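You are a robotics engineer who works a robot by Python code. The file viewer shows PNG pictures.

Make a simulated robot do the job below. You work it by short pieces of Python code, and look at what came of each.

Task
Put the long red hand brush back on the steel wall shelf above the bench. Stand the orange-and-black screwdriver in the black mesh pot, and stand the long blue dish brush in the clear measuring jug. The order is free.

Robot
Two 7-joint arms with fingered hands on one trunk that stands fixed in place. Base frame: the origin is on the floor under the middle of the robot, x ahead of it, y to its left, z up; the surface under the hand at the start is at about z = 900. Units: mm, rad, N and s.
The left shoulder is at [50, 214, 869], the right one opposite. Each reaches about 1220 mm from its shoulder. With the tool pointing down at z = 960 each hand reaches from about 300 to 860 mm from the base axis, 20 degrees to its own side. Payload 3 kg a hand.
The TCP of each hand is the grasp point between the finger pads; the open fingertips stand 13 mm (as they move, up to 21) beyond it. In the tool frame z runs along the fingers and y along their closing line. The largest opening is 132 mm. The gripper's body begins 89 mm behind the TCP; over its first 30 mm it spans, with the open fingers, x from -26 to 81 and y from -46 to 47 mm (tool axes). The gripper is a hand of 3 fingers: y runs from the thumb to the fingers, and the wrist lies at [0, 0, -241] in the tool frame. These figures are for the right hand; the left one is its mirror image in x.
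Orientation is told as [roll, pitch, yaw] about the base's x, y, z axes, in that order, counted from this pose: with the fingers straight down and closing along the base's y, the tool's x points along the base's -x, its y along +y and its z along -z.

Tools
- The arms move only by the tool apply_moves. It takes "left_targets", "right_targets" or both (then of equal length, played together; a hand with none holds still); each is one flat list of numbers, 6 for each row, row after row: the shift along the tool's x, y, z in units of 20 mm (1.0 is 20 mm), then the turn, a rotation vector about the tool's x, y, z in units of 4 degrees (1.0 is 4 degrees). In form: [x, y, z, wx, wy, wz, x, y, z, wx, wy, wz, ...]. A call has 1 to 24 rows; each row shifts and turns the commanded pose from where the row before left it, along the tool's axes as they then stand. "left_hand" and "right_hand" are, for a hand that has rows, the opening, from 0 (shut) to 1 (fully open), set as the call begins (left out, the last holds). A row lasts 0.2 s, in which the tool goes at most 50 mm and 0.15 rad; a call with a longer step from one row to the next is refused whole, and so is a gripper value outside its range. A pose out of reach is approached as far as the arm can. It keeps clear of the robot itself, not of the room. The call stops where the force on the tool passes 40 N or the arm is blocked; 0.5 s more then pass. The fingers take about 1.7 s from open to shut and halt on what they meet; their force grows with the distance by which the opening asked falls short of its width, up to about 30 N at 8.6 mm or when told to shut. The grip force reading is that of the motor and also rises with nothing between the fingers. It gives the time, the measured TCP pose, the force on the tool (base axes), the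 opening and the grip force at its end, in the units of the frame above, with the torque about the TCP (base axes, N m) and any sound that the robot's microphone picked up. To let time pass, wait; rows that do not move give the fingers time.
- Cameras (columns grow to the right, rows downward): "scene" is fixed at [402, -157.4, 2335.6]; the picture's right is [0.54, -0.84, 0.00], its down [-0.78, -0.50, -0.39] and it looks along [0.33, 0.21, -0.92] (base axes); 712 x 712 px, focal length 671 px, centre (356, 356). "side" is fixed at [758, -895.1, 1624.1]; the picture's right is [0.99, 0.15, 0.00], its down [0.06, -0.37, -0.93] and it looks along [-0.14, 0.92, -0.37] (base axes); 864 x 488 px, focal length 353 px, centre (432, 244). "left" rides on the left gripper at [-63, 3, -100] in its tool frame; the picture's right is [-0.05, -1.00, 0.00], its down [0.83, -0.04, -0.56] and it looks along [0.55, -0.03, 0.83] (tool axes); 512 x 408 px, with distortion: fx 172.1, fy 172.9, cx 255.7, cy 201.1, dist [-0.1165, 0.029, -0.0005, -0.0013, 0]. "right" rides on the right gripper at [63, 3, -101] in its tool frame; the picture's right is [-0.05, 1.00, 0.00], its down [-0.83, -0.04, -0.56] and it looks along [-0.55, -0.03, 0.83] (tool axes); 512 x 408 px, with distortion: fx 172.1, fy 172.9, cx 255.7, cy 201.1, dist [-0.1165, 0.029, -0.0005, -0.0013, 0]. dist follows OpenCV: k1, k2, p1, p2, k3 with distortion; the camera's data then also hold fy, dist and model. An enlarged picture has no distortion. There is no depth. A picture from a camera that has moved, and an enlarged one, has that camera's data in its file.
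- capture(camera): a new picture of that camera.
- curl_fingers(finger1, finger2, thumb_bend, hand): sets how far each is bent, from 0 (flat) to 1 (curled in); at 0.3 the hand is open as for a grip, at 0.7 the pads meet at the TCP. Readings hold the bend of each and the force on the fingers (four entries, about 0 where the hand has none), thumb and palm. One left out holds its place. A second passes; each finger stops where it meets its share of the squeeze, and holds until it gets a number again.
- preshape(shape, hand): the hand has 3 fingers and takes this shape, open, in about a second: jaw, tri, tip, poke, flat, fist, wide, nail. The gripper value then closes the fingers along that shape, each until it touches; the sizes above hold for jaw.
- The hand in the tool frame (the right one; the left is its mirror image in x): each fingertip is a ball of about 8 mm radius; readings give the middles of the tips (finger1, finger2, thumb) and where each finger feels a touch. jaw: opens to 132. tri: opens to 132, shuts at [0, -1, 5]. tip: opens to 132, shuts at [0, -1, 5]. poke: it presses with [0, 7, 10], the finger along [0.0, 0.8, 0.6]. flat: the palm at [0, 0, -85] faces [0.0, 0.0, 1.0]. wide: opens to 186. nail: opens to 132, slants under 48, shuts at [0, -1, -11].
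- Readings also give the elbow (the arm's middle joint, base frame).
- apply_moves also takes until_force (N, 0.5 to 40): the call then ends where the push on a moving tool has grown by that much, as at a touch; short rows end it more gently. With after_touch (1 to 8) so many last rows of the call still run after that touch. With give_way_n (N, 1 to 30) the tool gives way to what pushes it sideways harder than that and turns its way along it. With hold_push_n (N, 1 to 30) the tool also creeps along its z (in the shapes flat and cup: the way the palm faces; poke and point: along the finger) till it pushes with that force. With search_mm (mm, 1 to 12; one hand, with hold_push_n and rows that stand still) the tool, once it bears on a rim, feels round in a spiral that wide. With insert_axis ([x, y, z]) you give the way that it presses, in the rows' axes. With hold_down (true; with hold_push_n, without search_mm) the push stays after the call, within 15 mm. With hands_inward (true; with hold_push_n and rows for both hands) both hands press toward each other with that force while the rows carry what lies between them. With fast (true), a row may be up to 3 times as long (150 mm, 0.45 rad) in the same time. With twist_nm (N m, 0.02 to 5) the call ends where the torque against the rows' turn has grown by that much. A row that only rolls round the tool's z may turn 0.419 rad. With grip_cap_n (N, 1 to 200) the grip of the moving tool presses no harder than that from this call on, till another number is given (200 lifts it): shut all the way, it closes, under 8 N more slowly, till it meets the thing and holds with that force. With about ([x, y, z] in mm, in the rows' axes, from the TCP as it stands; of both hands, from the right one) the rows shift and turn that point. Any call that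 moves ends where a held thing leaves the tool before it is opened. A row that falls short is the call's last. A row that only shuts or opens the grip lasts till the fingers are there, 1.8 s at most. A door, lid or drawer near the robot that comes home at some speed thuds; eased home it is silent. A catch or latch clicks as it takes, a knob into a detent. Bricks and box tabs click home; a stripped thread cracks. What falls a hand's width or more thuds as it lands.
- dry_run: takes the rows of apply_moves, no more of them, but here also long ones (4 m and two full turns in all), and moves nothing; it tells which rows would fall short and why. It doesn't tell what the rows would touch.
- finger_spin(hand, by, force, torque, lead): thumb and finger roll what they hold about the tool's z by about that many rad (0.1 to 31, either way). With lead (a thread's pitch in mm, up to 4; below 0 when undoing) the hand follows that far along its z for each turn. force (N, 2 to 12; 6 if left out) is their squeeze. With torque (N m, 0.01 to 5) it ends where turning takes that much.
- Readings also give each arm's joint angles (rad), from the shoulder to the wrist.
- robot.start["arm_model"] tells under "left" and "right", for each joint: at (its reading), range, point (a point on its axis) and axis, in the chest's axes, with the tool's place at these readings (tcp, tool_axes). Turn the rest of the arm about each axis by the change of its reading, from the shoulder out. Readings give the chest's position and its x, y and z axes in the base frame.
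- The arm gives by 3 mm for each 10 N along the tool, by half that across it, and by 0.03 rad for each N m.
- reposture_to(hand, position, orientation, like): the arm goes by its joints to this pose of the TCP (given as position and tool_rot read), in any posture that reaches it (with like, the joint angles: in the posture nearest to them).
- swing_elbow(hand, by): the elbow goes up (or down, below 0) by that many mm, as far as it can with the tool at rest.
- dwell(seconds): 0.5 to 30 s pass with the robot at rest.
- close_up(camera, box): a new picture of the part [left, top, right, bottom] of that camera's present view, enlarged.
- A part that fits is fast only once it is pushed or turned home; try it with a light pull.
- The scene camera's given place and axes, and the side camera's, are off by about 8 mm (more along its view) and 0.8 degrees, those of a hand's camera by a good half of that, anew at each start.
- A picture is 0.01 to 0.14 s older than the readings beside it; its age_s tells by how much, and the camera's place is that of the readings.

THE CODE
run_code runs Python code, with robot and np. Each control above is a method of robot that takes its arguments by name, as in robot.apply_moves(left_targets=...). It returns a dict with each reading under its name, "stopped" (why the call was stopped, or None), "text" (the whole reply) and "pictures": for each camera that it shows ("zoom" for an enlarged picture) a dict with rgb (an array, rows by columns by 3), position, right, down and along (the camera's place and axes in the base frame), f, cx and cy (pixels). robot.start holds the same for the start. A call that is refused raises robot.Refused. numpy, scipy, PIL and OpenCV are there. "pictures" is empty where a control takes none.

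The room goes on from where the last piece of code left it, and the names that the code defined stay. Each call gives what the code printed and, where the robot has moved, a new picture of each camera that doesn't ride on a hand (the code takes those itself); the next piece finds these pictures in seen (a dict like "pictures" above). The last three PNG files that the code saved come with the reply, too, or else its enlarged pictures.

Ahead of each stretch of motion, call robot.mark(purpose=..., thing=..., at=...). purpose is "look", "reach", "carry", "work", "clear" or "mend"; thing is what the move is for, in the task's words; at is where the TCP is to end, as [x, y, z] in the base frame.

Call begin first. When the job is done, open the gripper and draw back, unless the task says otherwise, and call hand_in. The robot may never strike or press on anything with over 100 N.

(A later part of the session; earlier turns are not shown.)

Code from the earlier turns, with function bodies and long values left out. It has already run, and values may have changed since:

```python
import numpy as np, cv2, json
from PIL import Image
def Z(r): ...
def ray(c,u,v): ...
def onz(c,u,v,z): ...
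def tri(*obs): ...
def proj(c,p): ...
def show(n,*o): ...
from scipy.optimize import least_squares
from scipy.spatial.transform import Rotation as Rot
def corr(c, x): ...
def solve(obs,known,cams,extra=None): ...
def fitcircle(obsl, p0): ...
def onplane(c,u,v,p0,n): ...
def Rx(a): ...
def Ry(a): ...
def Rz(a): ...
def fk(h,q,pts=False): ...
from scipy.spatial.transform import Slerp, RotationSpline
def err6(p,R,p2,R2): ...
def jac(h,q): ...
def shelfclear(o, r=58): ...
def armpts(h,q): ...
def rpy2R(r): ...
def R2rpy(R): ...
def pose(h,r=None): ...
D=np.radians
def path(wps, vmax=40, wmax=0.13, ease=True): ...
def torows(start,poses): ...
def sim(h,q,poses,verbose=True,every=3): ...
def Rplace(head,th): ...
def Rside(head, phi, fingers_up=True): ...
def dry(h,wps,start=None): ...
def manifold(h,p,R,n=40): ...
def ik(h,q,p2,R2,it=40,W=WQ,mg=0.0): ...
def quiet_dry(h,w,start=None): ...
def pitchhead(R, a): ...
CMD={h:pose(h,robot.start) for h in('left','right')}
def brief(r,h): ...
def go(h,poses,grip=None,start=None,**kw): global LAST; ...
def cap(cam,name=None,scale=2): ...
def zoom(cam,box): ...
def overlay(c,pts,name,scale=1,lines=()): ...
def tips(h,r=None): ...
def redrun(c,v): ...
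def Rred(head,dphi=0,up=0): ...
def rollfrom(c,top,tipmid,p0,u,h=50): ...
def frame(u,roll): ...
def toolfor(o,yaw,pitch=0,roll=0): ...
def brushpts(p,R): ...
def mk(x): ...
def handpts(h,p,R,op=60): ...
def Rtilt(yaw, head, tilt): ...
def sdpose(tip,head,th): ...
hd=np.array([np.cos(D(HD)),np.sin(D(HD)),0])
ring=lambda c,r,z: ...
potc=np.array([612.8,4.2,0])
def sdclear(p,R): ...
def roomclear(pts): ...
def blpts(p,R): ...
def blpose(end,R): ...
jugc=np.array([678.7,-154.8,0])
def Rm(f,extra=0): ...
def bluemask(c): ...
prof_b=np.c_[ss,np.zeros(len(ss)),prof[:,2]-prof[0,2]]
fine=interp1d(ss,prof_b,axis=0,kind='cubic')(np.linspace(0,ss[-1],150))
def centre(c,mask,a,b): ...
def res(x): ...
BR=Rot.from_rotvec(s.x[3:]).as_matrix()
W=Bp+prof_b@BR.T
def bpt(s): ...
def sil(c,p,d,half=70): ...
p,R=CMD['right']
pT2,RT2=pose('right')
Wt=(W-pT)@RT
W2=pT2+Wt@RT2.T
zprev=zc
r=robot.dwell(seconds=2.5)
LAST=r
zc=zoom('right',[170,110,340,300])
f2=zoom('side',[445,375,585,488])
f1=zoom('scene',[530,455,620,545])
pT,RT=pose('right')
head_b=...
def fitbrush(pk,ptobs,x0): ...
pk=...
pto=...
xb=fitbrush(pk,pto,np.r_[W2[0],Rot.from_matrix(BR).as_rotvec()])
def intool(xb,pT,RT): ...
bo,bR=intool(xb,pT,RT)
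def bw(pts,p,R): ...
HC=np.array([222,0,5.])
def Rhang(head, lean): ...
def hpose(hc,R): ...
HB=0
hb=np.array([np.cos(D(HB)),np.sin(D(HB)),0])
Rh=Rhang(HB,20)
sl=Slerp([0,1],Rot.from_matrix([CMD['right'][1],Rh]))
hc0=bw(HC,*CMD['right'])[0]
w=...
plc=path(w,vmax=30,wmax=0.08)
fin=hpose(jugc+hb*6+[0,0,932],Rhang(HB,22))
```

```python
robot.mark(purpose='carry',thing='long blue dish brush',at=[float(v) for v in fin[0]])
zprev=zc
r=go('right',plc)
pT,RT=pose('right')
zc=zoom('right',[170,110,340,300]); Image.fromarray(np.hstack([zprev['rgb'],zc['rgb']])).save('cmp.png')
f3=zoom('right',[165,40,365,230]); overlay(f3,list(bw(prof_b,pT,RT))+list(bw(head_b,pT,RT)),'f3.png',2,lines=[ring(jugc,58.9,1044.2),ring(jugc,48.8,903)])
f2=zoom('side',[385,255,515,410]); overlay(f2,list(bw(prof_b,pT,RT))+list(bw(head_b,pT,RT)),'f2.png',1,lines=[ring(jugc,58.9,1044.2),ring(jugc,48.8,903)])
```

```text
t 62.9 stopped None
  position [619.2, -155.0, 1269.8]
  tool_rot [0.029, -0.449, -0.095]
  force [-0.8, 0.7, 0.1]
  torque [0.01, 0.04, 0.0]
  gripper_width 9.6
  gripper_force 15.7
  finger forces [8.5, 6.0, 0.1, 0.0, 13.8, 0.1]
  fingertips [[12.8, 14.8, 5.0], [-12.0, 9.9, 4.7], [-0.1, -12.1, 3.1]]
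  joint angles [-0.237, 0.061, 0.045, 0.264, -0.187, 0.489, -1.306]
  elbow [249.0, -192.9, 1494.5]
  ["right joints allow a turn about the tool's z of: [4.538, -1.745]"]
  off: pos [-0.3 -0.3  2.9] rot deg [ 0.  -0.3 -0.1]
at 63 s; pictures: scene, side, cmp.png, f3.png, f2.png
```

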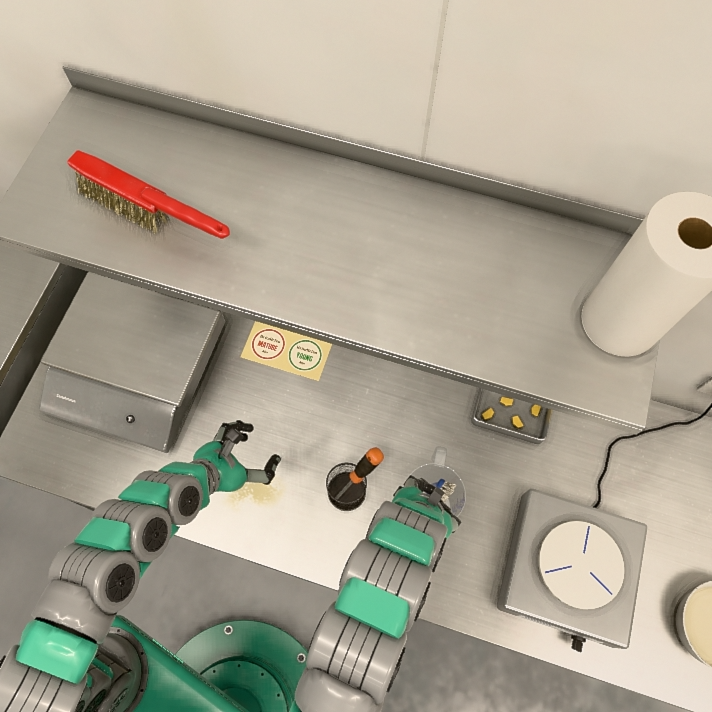

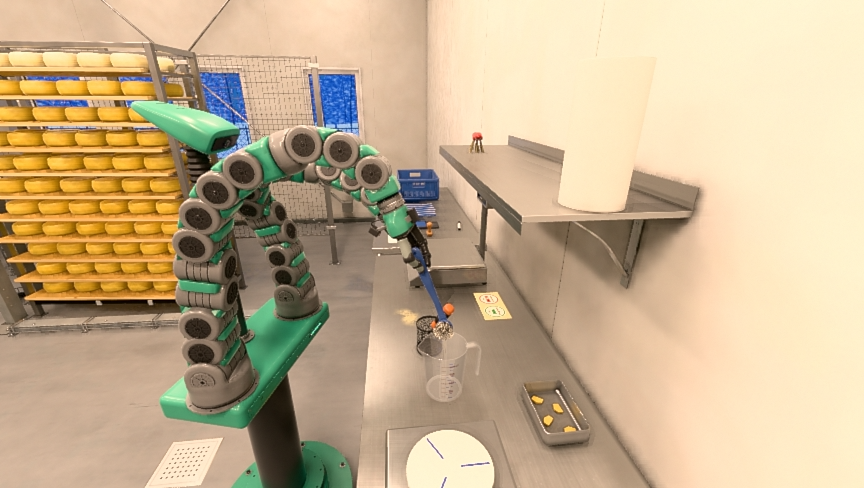

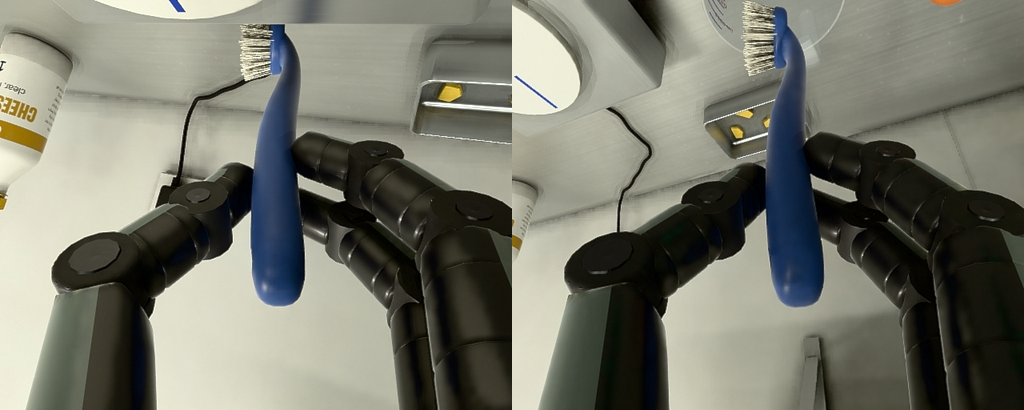

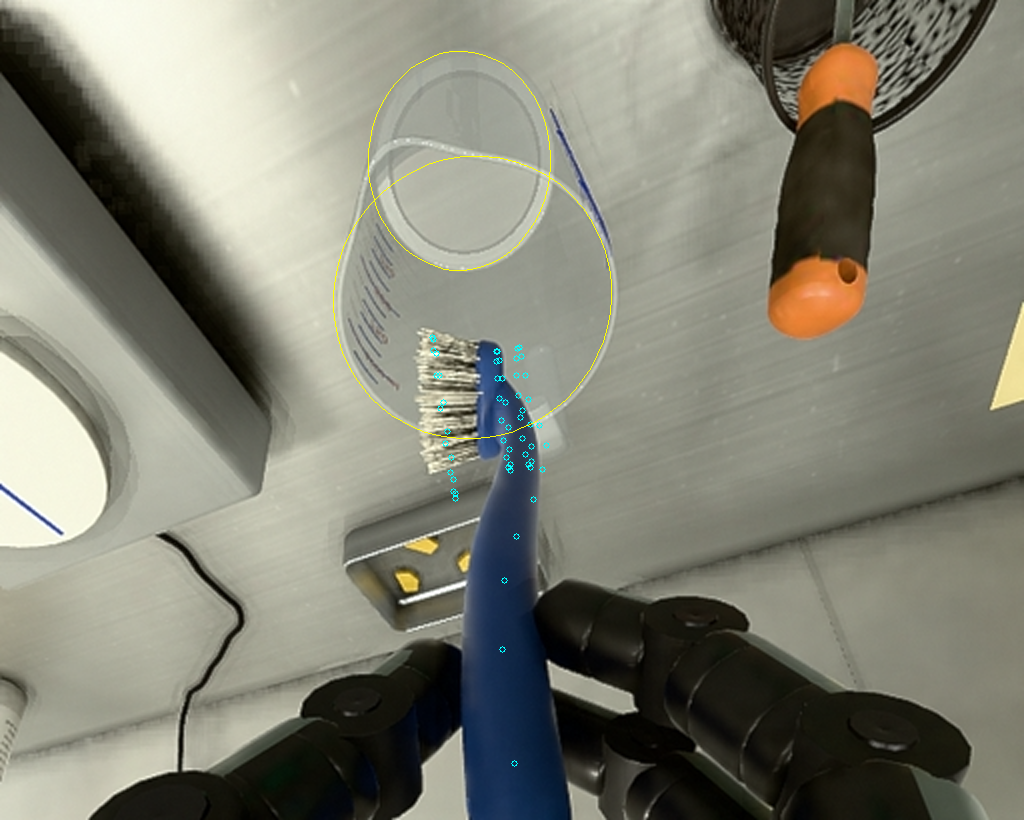

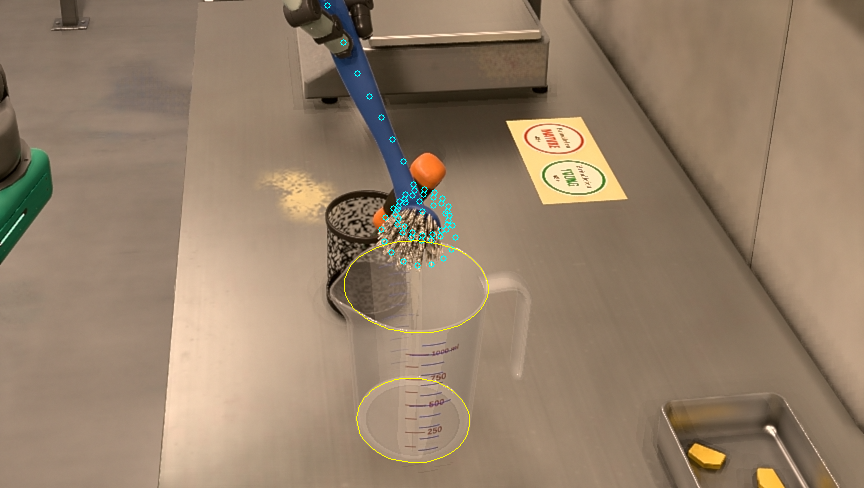

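```python
pk=[(f2,x) for x in ((352,62),(366,98),(381,132),(394,165),(403,190))]+[(f3,(x[0]/2,x[1]/2)) for x in ((515,760),(507,650),(506,570),(516,500),(521,450))]
pto=[(f3,(245,199),[222,0,18],0.7),(f3,(211,200),[222,0,-9],0.7),(f2,(411,240),[222,0,-9],0.7),(f2,(415,225),[222,0,16],0.3)]
x0=np.r_[bw([0,0,0],pT,RT)[0],Rot.from_matrix(RT@bR).as_rotvec()]
pto+= [(dict(position=x0[:3]+np.array([0,0,300.]),along=np.array([0,0,-1.]),right=np.array([1.,0,0]),down=np.array([0,-1.,0]),f=1,cx=0,cy=0),(0,0),[0,0,0],0.2)]
xb=fitbrush(pk,pto,x0); bo,bR=intool(xb,pT,RT); print(bo,np.round(bR,2).tolist(),'head',bw(HC,pT,RT),bo+bR@HC)
overlay(f3,list(bw(prof_b,pT,RT))+list(bw(head_b,pT,RT)),'f3.png',2)
overlay(f2,list(bw(prof_b,pT,RT))+list(bw(head_b,pT,RT)),'f2.png')
def inclear(p,R):
    hp=bw(head_b,p,R); pp_=bw(fine,p,R)
    def rin(z): return np.interp(z,[905,1044],[45.5,57])
    a=min([rin(x[2])-np.hypot(*(x-jugc)[:2]) for x in hp if x[2]<1050]+[99])
    b=min([rin(x[2])-np.hypot(*(x-jugc)[:2])-12 for x in pp_ if x[2]<1050]+[99])
    return round(a),round(b),round(hp[:,2].min())
# keep the hand's present roll; only the lean changes
Rnow=CMD['right'][1]; Rfin=Ry(-D(4))@Rnow
a_=Rfin@(bo+bR@HC-[0,0,4.5]); print('lean',np.degrees(np.arccos(-a_[2]/np.linalg.norm(a_))),a_)
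off=np.array([4,2.5,0.])
pre=hpose(jugc+off+[0,0,946],Rfin); fin=hpose(jugc+off+[0,0,926],Rfin)
pl=path([CMD['right'],hpose(jugc+[1,2,1050],Ry(-D(1))@Rnow),pre],vmax=22)
print([inclear(*x) for x in pl+[fin]]); print(quiet_dry('right',pl+[fin]))
for x in pl[-2:]+[fin]: print(roomclear(handpts('right',*x,45)))
```

```text
[ 0.8  0.3  0.5  0.6  0.3  1.4  0.7  1.5  0.3  1.5 -0.1 -1.3 -0.1  0.6
  2.   0.2 -0.2 -0.7 -0.9 -0.2 -0.4 -0.6 -0.6  0.6  0. ]
[ -1.2   7.4 -44.3] [[0.1, 0.98, 0.15], [-0.09, -0.14, 0.99], [0.99, -0.12, 0.08]] head [[ 674.8 -163.2 1101.4]] [ 22.5  -8.  176. ]
lean 21.908649302673542 [  64.1   -8.1 -160.6]
[(99, 99, 1062), (35, 99, 1045), (27, 99, 1025), (23, 21, 1005), (20, 16, 985), (18, 13, 965), (16, 9, 945), (15, 5, 928), (14, 1, 919), (12, -5, 899)]
every row is in reach
{'jug': 60, 'jh': 118, 'tt': 201, 'tray': 304, 'sd': 95}
{'jug': 51, 'jh': 113, 'tt': 196, 'tray': 300, 'sd': 92}
{'jug': 32, 'jh': 103, 'tt': 188, 'tray': 289, 'sd': 88}
at 63 s; pictures: scene, side, f3.png, f2.png
```

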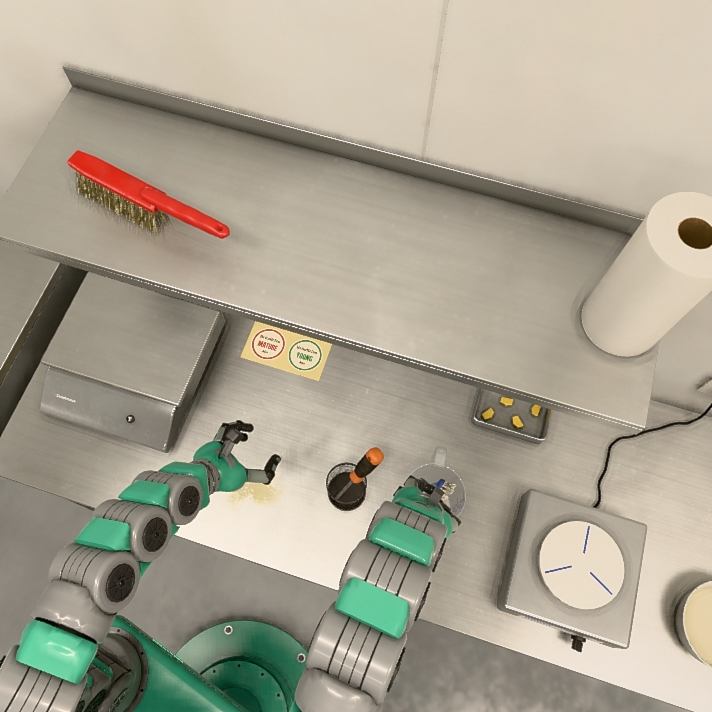

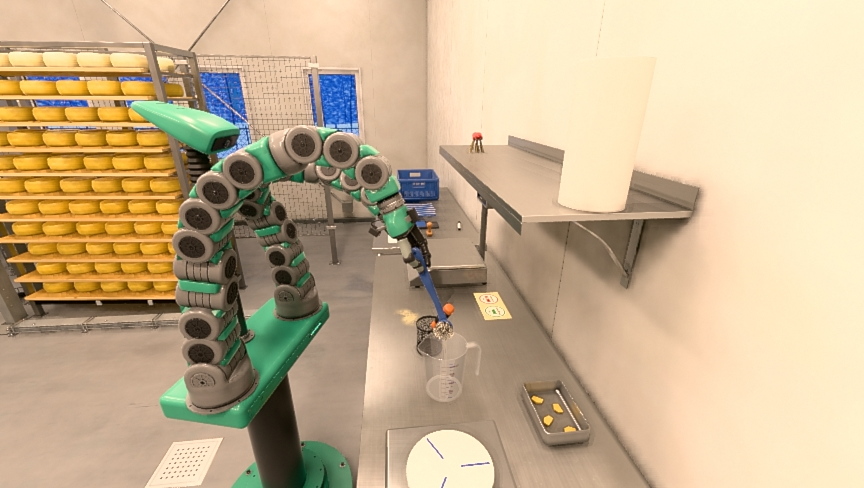

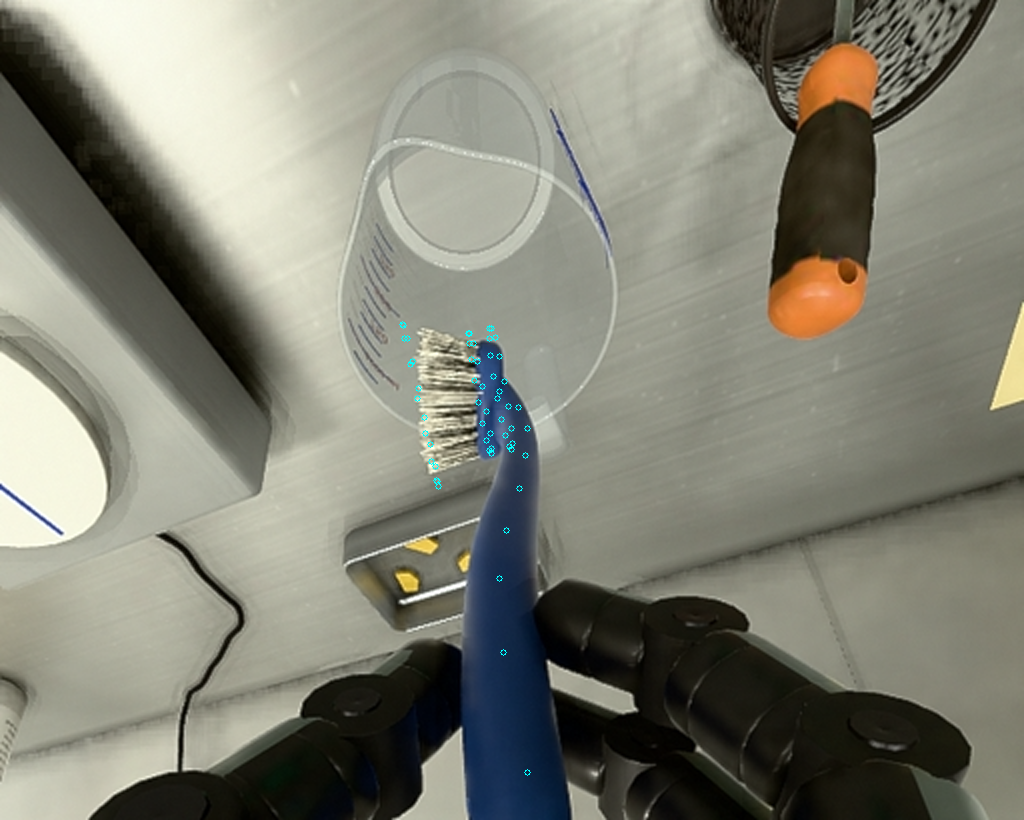

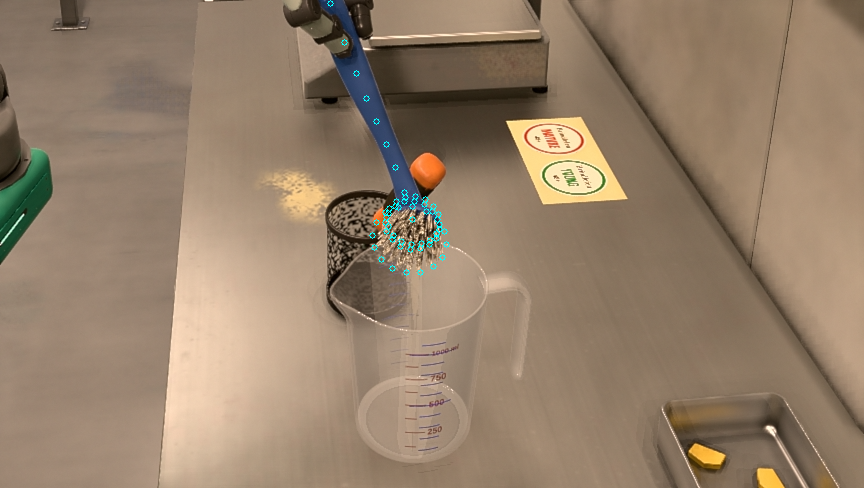

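```python
Rfin=Ry(-D(2))@Rnow; off=np.array([8,2.,0.])
pre=hpose(jugc+off+[0,0,942],Rfin); fin=hpose(jugc+off+[0,0,922],Rfin)
pl=path([CMD['right'],hpose(jugc+[2,2,1050],Ry(-D(0.5))@Rnow),pre],vmax=22)
print([inclear(*x) for x in pl+[fin]])
robot.mark(purpose='carry',thing='long blue dish brush',at=[float(v) for v in fin[0]+[0,0,8]])
r=go('right',pl)
if not r['stopped']:
    r=go('right',path([CMD['right'],fin],vmax=3,ease=False),until_force=2.0)
pT,RT=pose('right'); print('head',bw(HC,pT,RT),inclear(pT,RT))
f3=zoom('right',[165,70,365,270]); overlay(f3,[],'f3.png',2)
f2=zoom('side',[385,295,515,415]); overlay(f2,[],'f2.png',1,lines=[ring(jugc,58.9,1044.2),ring(jugc,48.8,903)])
```

```text
[(99, 99, 1062), (35, 99, 1045), (26, 99, 1024), (22, 21, 1004), (19, 17, 983), (16, 15, 962), (13, 13, 942), (11, 10, 924), (10, 8, 915), (8, 2, 895)]
t 65.2 stopped None
  position [626.5, -145.0, 1109.4]
  tool_rot [0.031, -0.479, -0.098]
  force [0.3, 0.3, -0.6]
  torque [0.01, 0.01, -0.01]
  gripper_width 8.2
  gripper_force 15.7
  finger forces [8.0, 6.6, 0.1, 0.0, 13.6, 0.1]
  fingertips [[12.6, 13.8, 5.2], [-12.1, 8.9, 5.3], [-0.1, -10.9, 4.1]]
  joint angles [-0.18, 0.042, 0.009, 0.422, -0.147, 0.284, -1.239]
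  elbow [260.9, -182.0, 1447.5]
  ["right joints allow a turn about the tool's z of: [4.887, -2.094]"]
  off: pos [ 0.3 -0.3  0.7] rot deg [-0.1 -0.1 -0.2]
t 66.9 stopped stopped in row 6 (right hand): the force on the tool changed by as much as was asked; the commanded pose now lies on the row's line, as far along as the tool got
  position [625.9, -144.5, 1098.2]
  tool_rot [0.033, -0.479, -0.098]
  force [0.6, 0.7, 0.7]
  torque [0.0, 0.03, -0.01]
  gripper_width 8.1
  gripper_force 15.9
  finger forces [8.0, 6.7, 0.1, 0.0, 13.5, 0.0]
  fingertips [[12.6, 13.8, 5.2], [-12.1, 8.9, 5.3], [-0.1, -10.9, 4.1]]
  joint angles [-0.178, 0.044, 0.009, 0.431, -0.148, 0.272, -1.234]
  elbow [263.1, -177.6, 1444.5]
  ["right joints allow a turn about the tool's z of: [4.887, -2.269]", "stopped in row 6 (right hand): the force on the tool changed by as much as was asked; the commanded pose now lies on the row's line, as far along as the tool got"]
  off: pos [-0.3  0.2  9.5] rot deg [ 0.  -0.1 -0.2]
head [[ 686.6 -152.7  931.5]] (9, 5, 904)
at 67 s; pictures: scene, side, f3.png, f2.png
```

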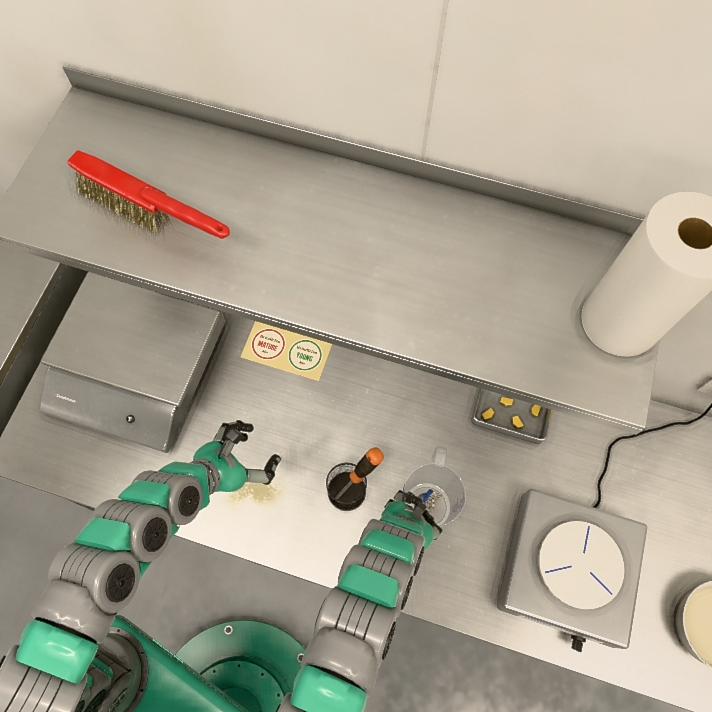

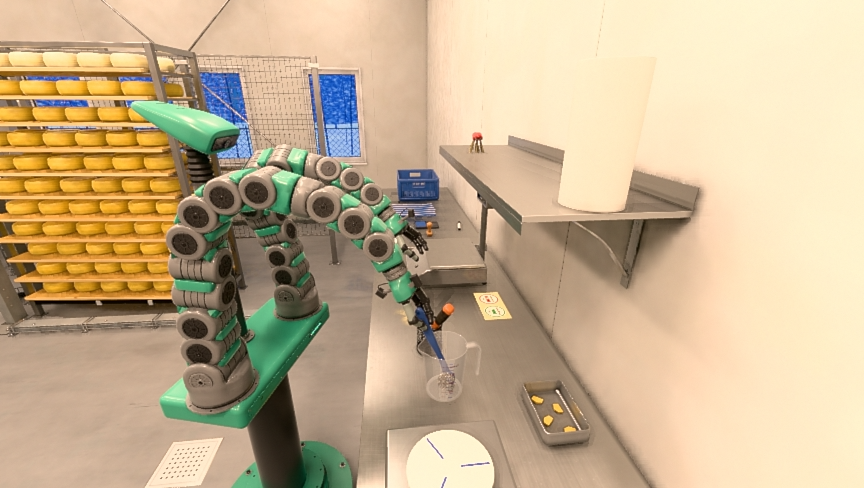

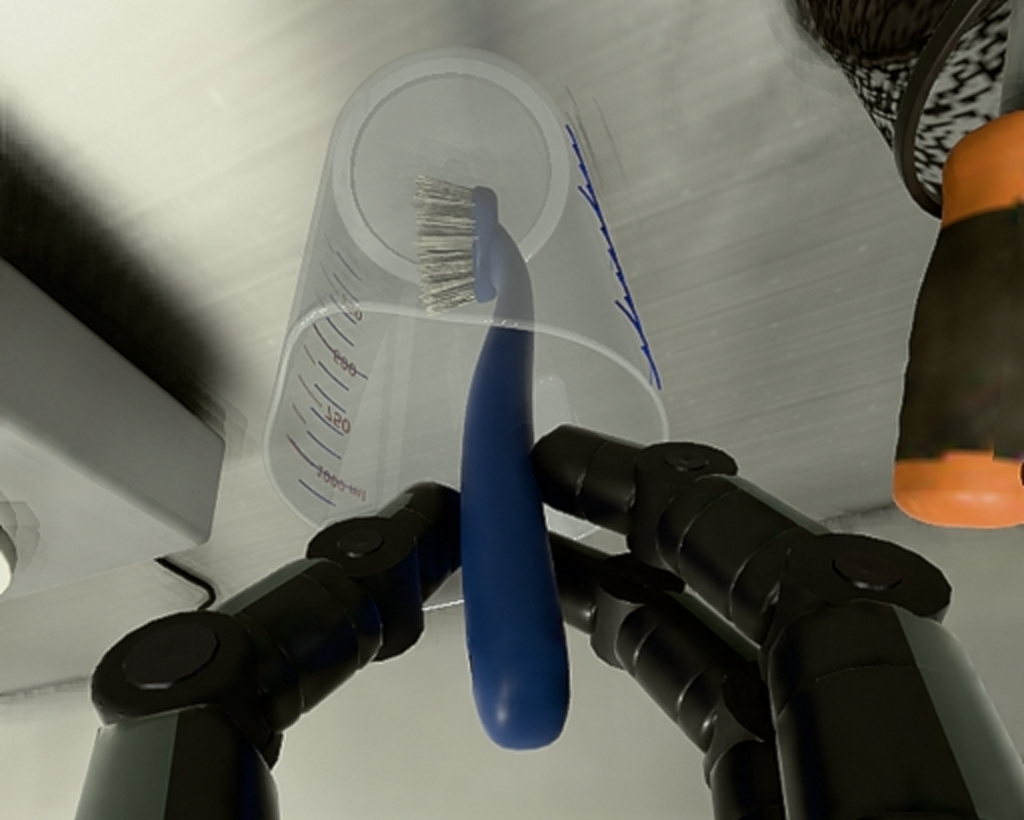

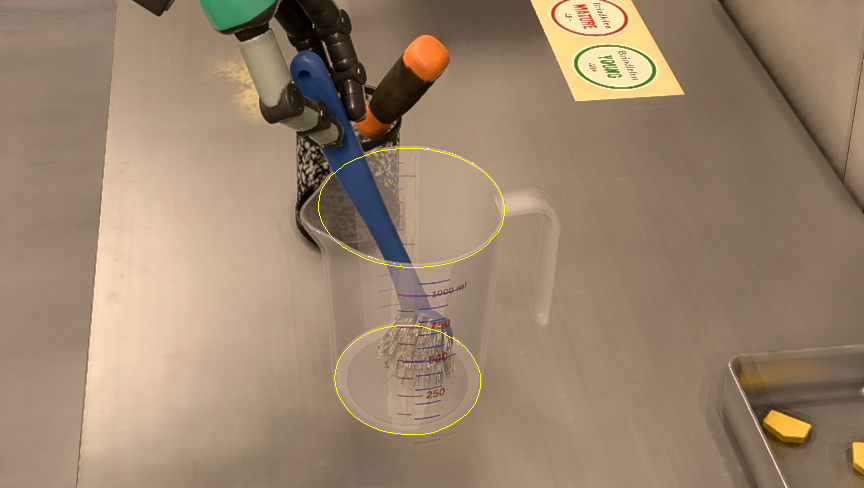

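```python
CMD['right']=(np.array([fin[0][0],fin[0][1],1097.6]),Rfin)
robot.mark(purpose='clear',thing='long blue dish brush',at=[540.,-200.,1230.])
r=go('right',[CMD['right']],grip=0.45)
pT,RT=pose('right')
f3=zoom('right',[145,60,385,290]); overlay(f3,[],'f3.png',2)
f2=zoom('side',[385,285,515,415]); overlay(f2,[],'f2.png',1,lines=[ring(jugc,58.9,1044.2),ring(jugc,48.8,903)])
```

```text
t 68.5 stopped None
  position [625.9, -144.5, 1098.1]
  tool_rot [0.033, -0.479, -0.098]
  force [-0.5, 0.0, 0.0]
  torque [-0.02, 0.02, -0.04]
  gripper_width 58.5
  gripper_force 0.1
  finger forces [0.1, 0.1, 0.0, 0.0, 0.1, 0.0]
  fingertips [[12.1, 38.5, 5.1], [-11.8, 36.9, 4.8], [0.6, -38.2, 3.6]]
  joint angles [-0.178, 0.044, 0.009, 0.431, -0.148, 0.272, -1.234]
  elbow [263.1, -177.6, 1444.5]
  ["right joints allow a turn about the tool's z of: [4.887, -2.269]"]
  off: pos [-0.3  0.2  0.5] rot deg [ 0.  -0.1 -0.2]
at 69 s; pictures: scene, side, f3.png, f2.png
```

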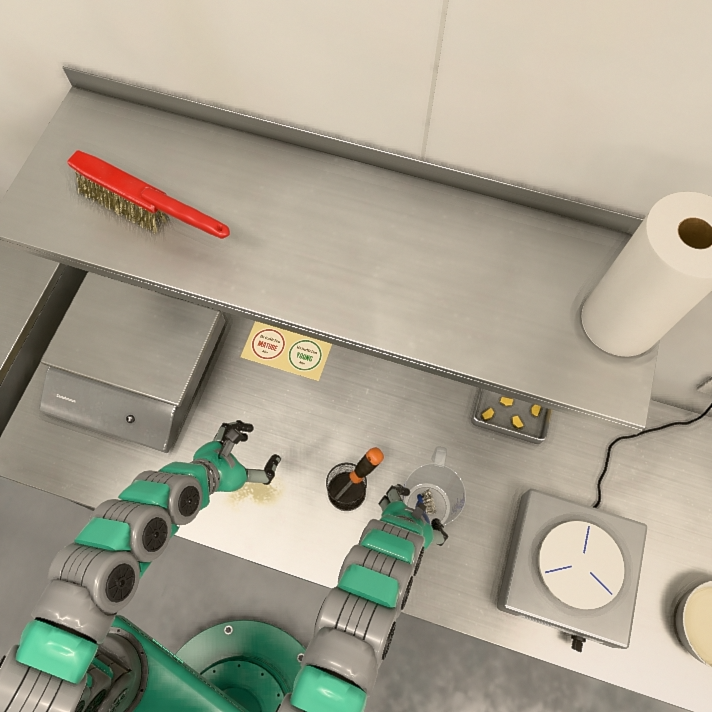

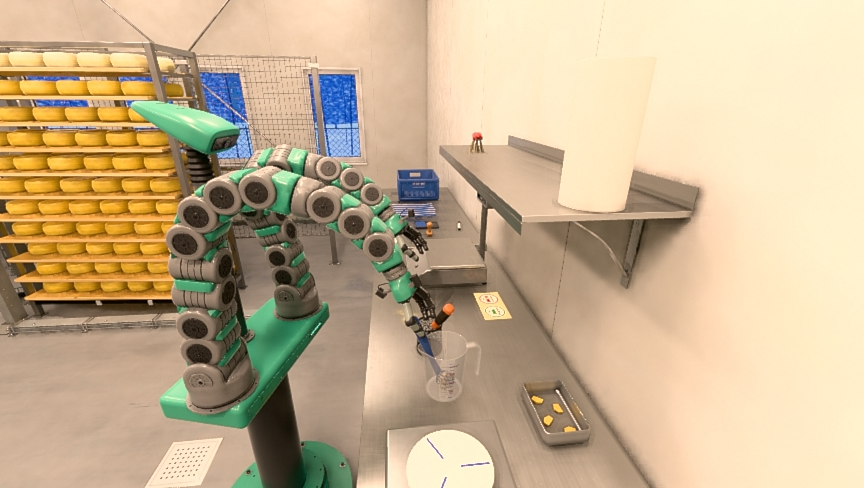

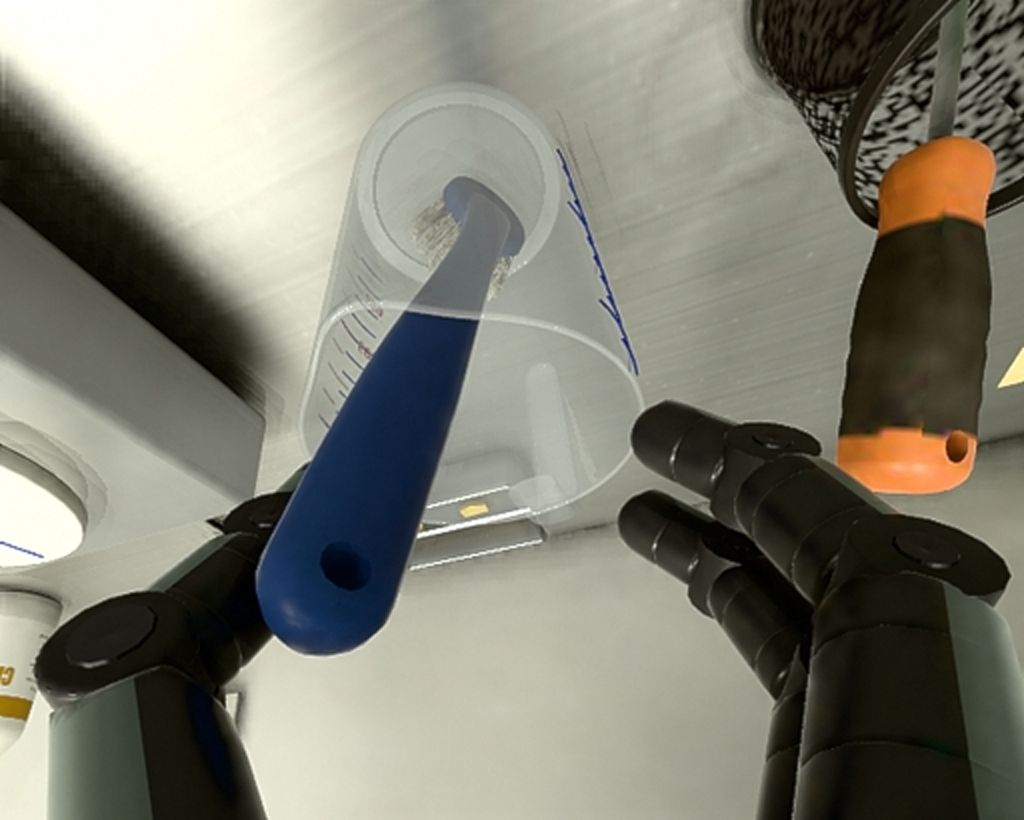

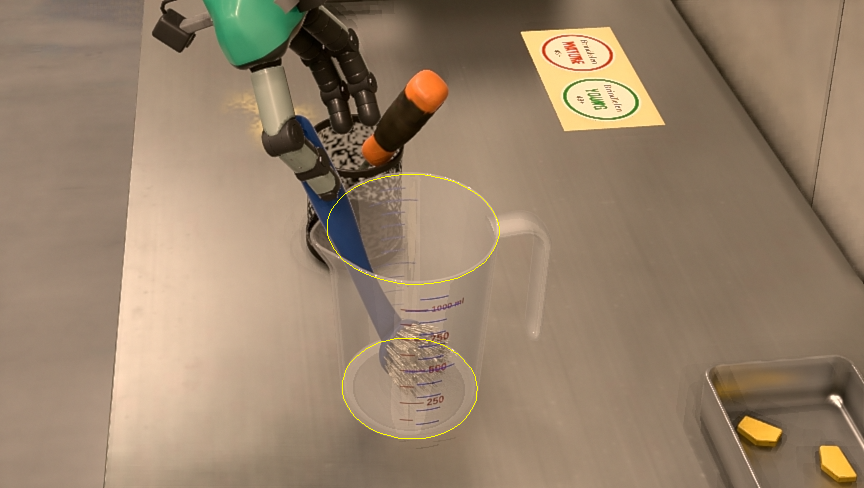

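```python
p,R=CMD['right']
w=[(p,R),(p+R@np.array([-10,-4,-30.]),R),(p+R@np.array([-14,-10,-85.]),R),(np.array([548,-185,1235.]),R)]
pl=path(w,vmax=28); t=quiet_dry('right',pl); print(t); sim('right',LAST['right_joint angles'],pl,every=3)
if t.startswith('every'):
    robot.mark(purpose='clear',thing='long blue dish brush',at=[548.,-185.,1235.])
    r=go('right',pl,grip=1.0)
    Rc=cap('right','R1.png')
    f2=zoom('side',[385,285,515,415]); overlay(f2,[],'f2.png',1,lines=[ring(jugc,58.9,1044.2),ring(jugc,48.8,903),ring(potc,41,997)])
    f1=zoom('scene',[40,120,260,270]); Image.fromarray(f1['rgb']).save('f1.png')
```

```text
every row is in reach
0 [ 624.8 -146.4 1109. ] [-0.18, 0.04, 0.01, 0.42, -0.15, 0.28, -1.24] err 0.0 0.0 shelf 201 elbow [ 262.5 -181.6 1451.6]
3 [ 600.  -154.4 1176.8] [-0.18, 0.02, 0.02, 0.39, -0.14, 0.35, -1.27] err 0.0 0.0 shelf 194 elbow [ 225.3 -191.2 1477.9]
6 [ 556.  -179.4 1228.8] [-0.16, -0.02, 0.03, 0.38, -0.15, 0.4, -1.32] err 0.0 0.0 shelf 219 elbow [ 175.8 -210.5 1497.7]
7 [ 548. -185. 1235.] [-0.15, -0.02, 0.03, 0.38, -0.15, 0.41, -1.33] err 0.0 0.0 shelf 226 elbow [ 167.3 -214.4 1499.9]
rows 8 min shelf clear 192
t 70.5 stopped None
  position [548.6, -185.9, 1234.7]
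  tool_rot [0.034, -0.481, -0.099]
  force [-0.9, -0.3, 0.6]
  torque [0.02, -0.03, 0.0]
  gripper_width 131.7
  gripper_force 0.1
  finger forces [0.0, 0.1, 0.0, 0.0, 0.0, 0.1]
  fingertips [[12.3, 73.9, 4.9], [-12.3, 73.9, 4.8], [-0.7, -75.5, 4.3]]
  joint angles [-0.173, -0.024, 0.049, 0.379, -0.192, 0.408, -1.304]
  elbow [166.8, -222.9, 1497.9]
  ["right joints allow a turn about the tool's z of: [5.061, -2.094]"]
  off: pos [ 0.6 -0.9 -0.3] rot deg [ 0.1 -0.2 -0.2]
at 71 s; pictures: scene, side, R1.png, f2.png, f1.png
```

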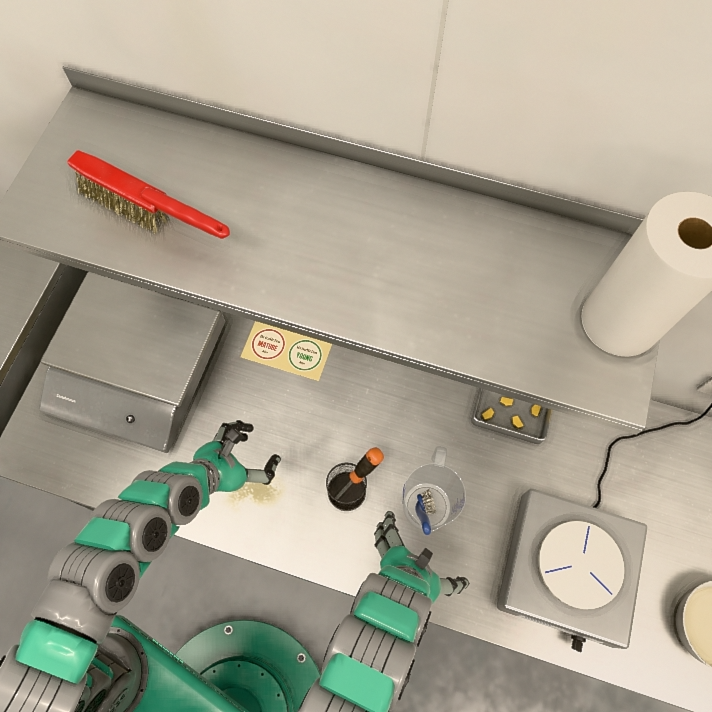

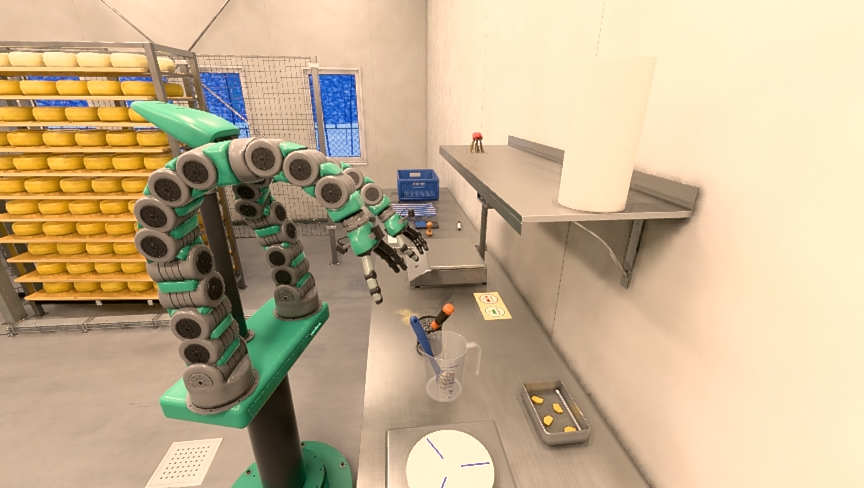

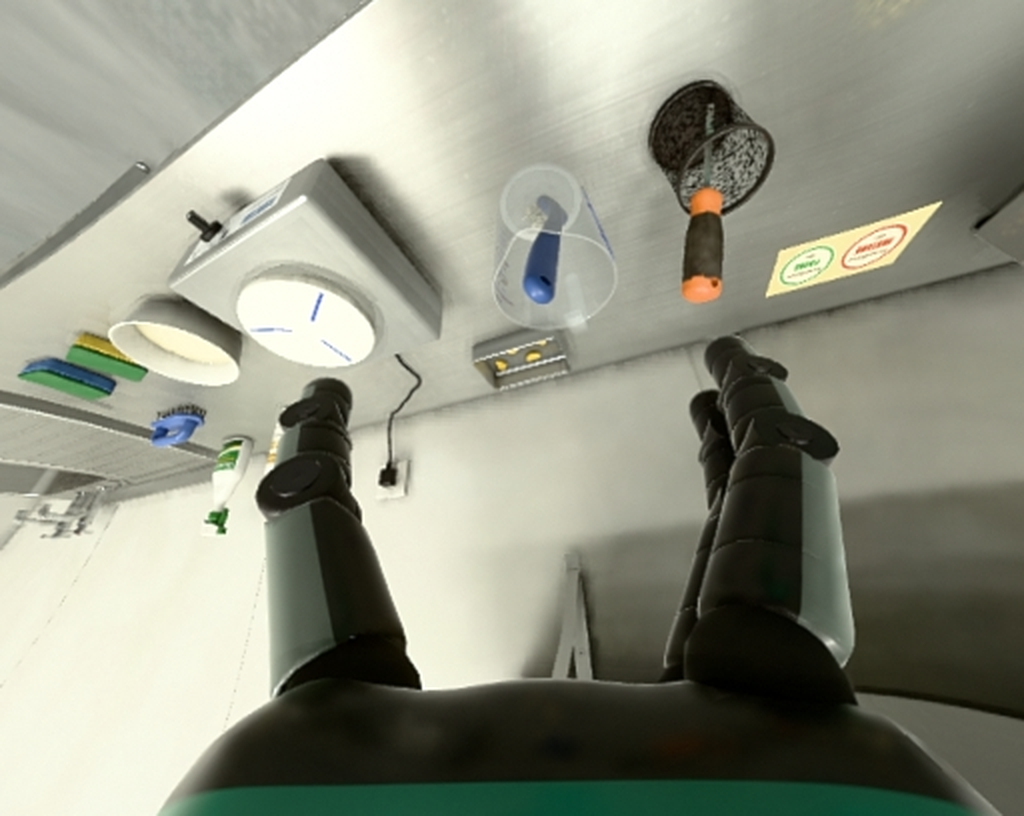

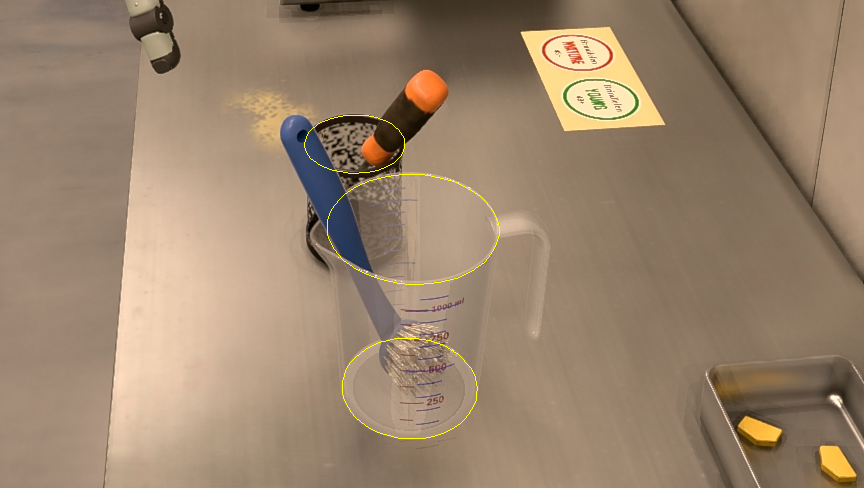

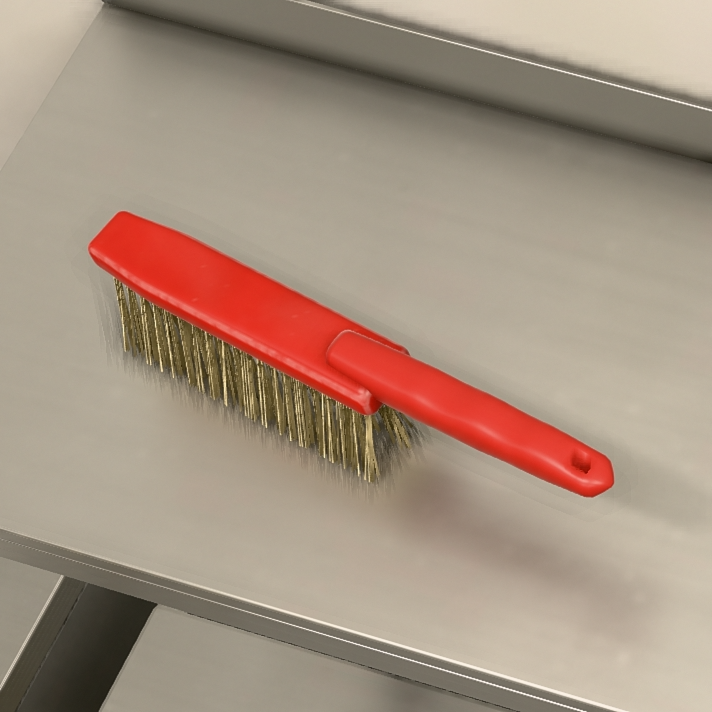

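```python
now=robot.capture(camera='scene')['pictures']['scene']['rgb']; st=robot.start['pictures']['scene']['rgb']
d=np.abs(cv2.GaussianBlur(now,(3,3),0).astype(int)-cv2.GaussianBlur(st,(3,3),0).astype(int)).max(2)
Image.fromarray(np.clip(d*4,0,255).astype(np.uint8)).save('diff.png')
g1=zoom('scene',[315,425,480,545]); Image.fromarray(g1['rgb']).save('g1.png')
e=show('blue end',(f2,293,121),(Rc,269,146)); print('blue lean',np.degrees(np.arctan2(np.hypot(*(e-[688,-152,0])[:2]),e[2]-930)))
e=show('sd end',(f2,428,84),(Rc,351,146)); print('sd lean',np.degrees(np.arctan2(np.hypot(*(e-(potc-hd*35))[:2]),e[2]-904)))
```

```text
blue end [ 598.9 -173.3 1130.6] [2. 2.]
blue lean 24.533238926921893
sd end [ 674.   -23.6 1074.1] [1.5 1.5]
sd lean 30.978593295840835
at 71 s; pictures: diff.png, g1.png
```

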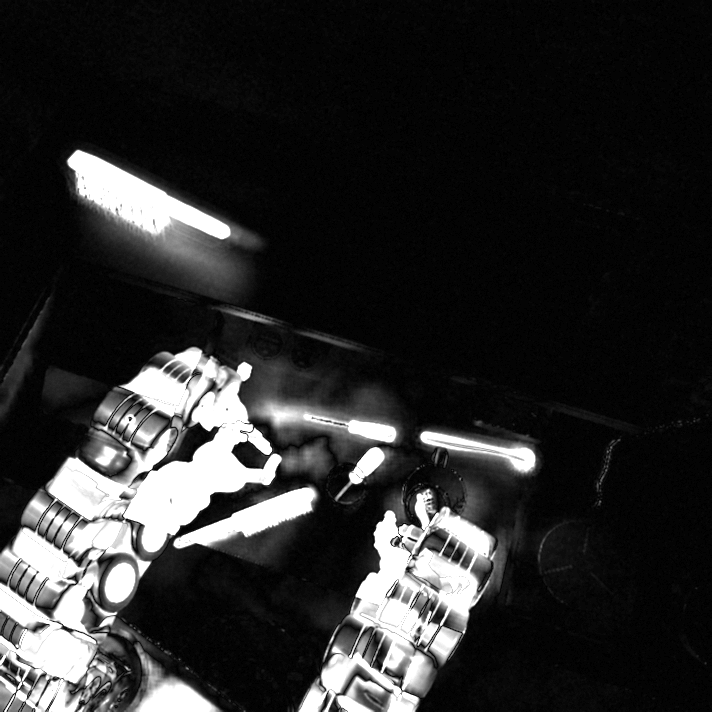

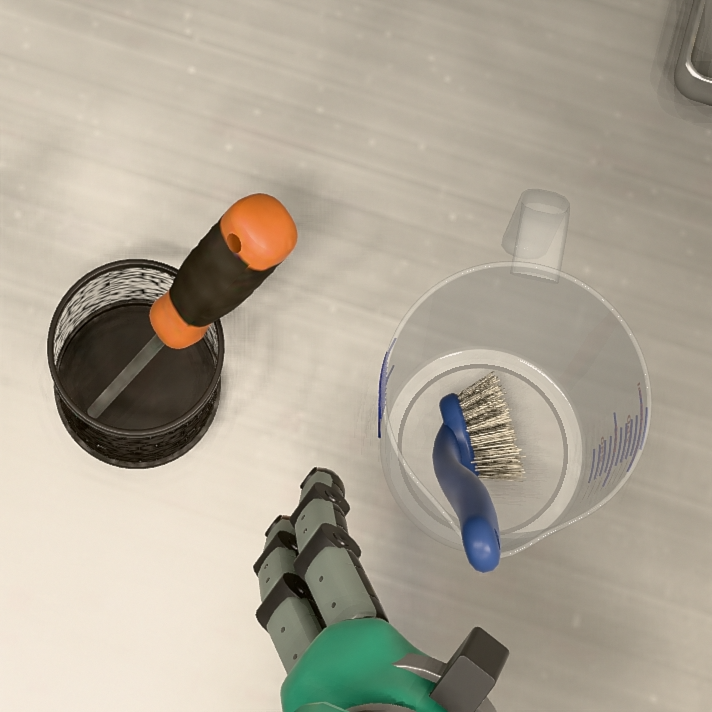

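Request:
hand_in()

```text
Handed in.
```

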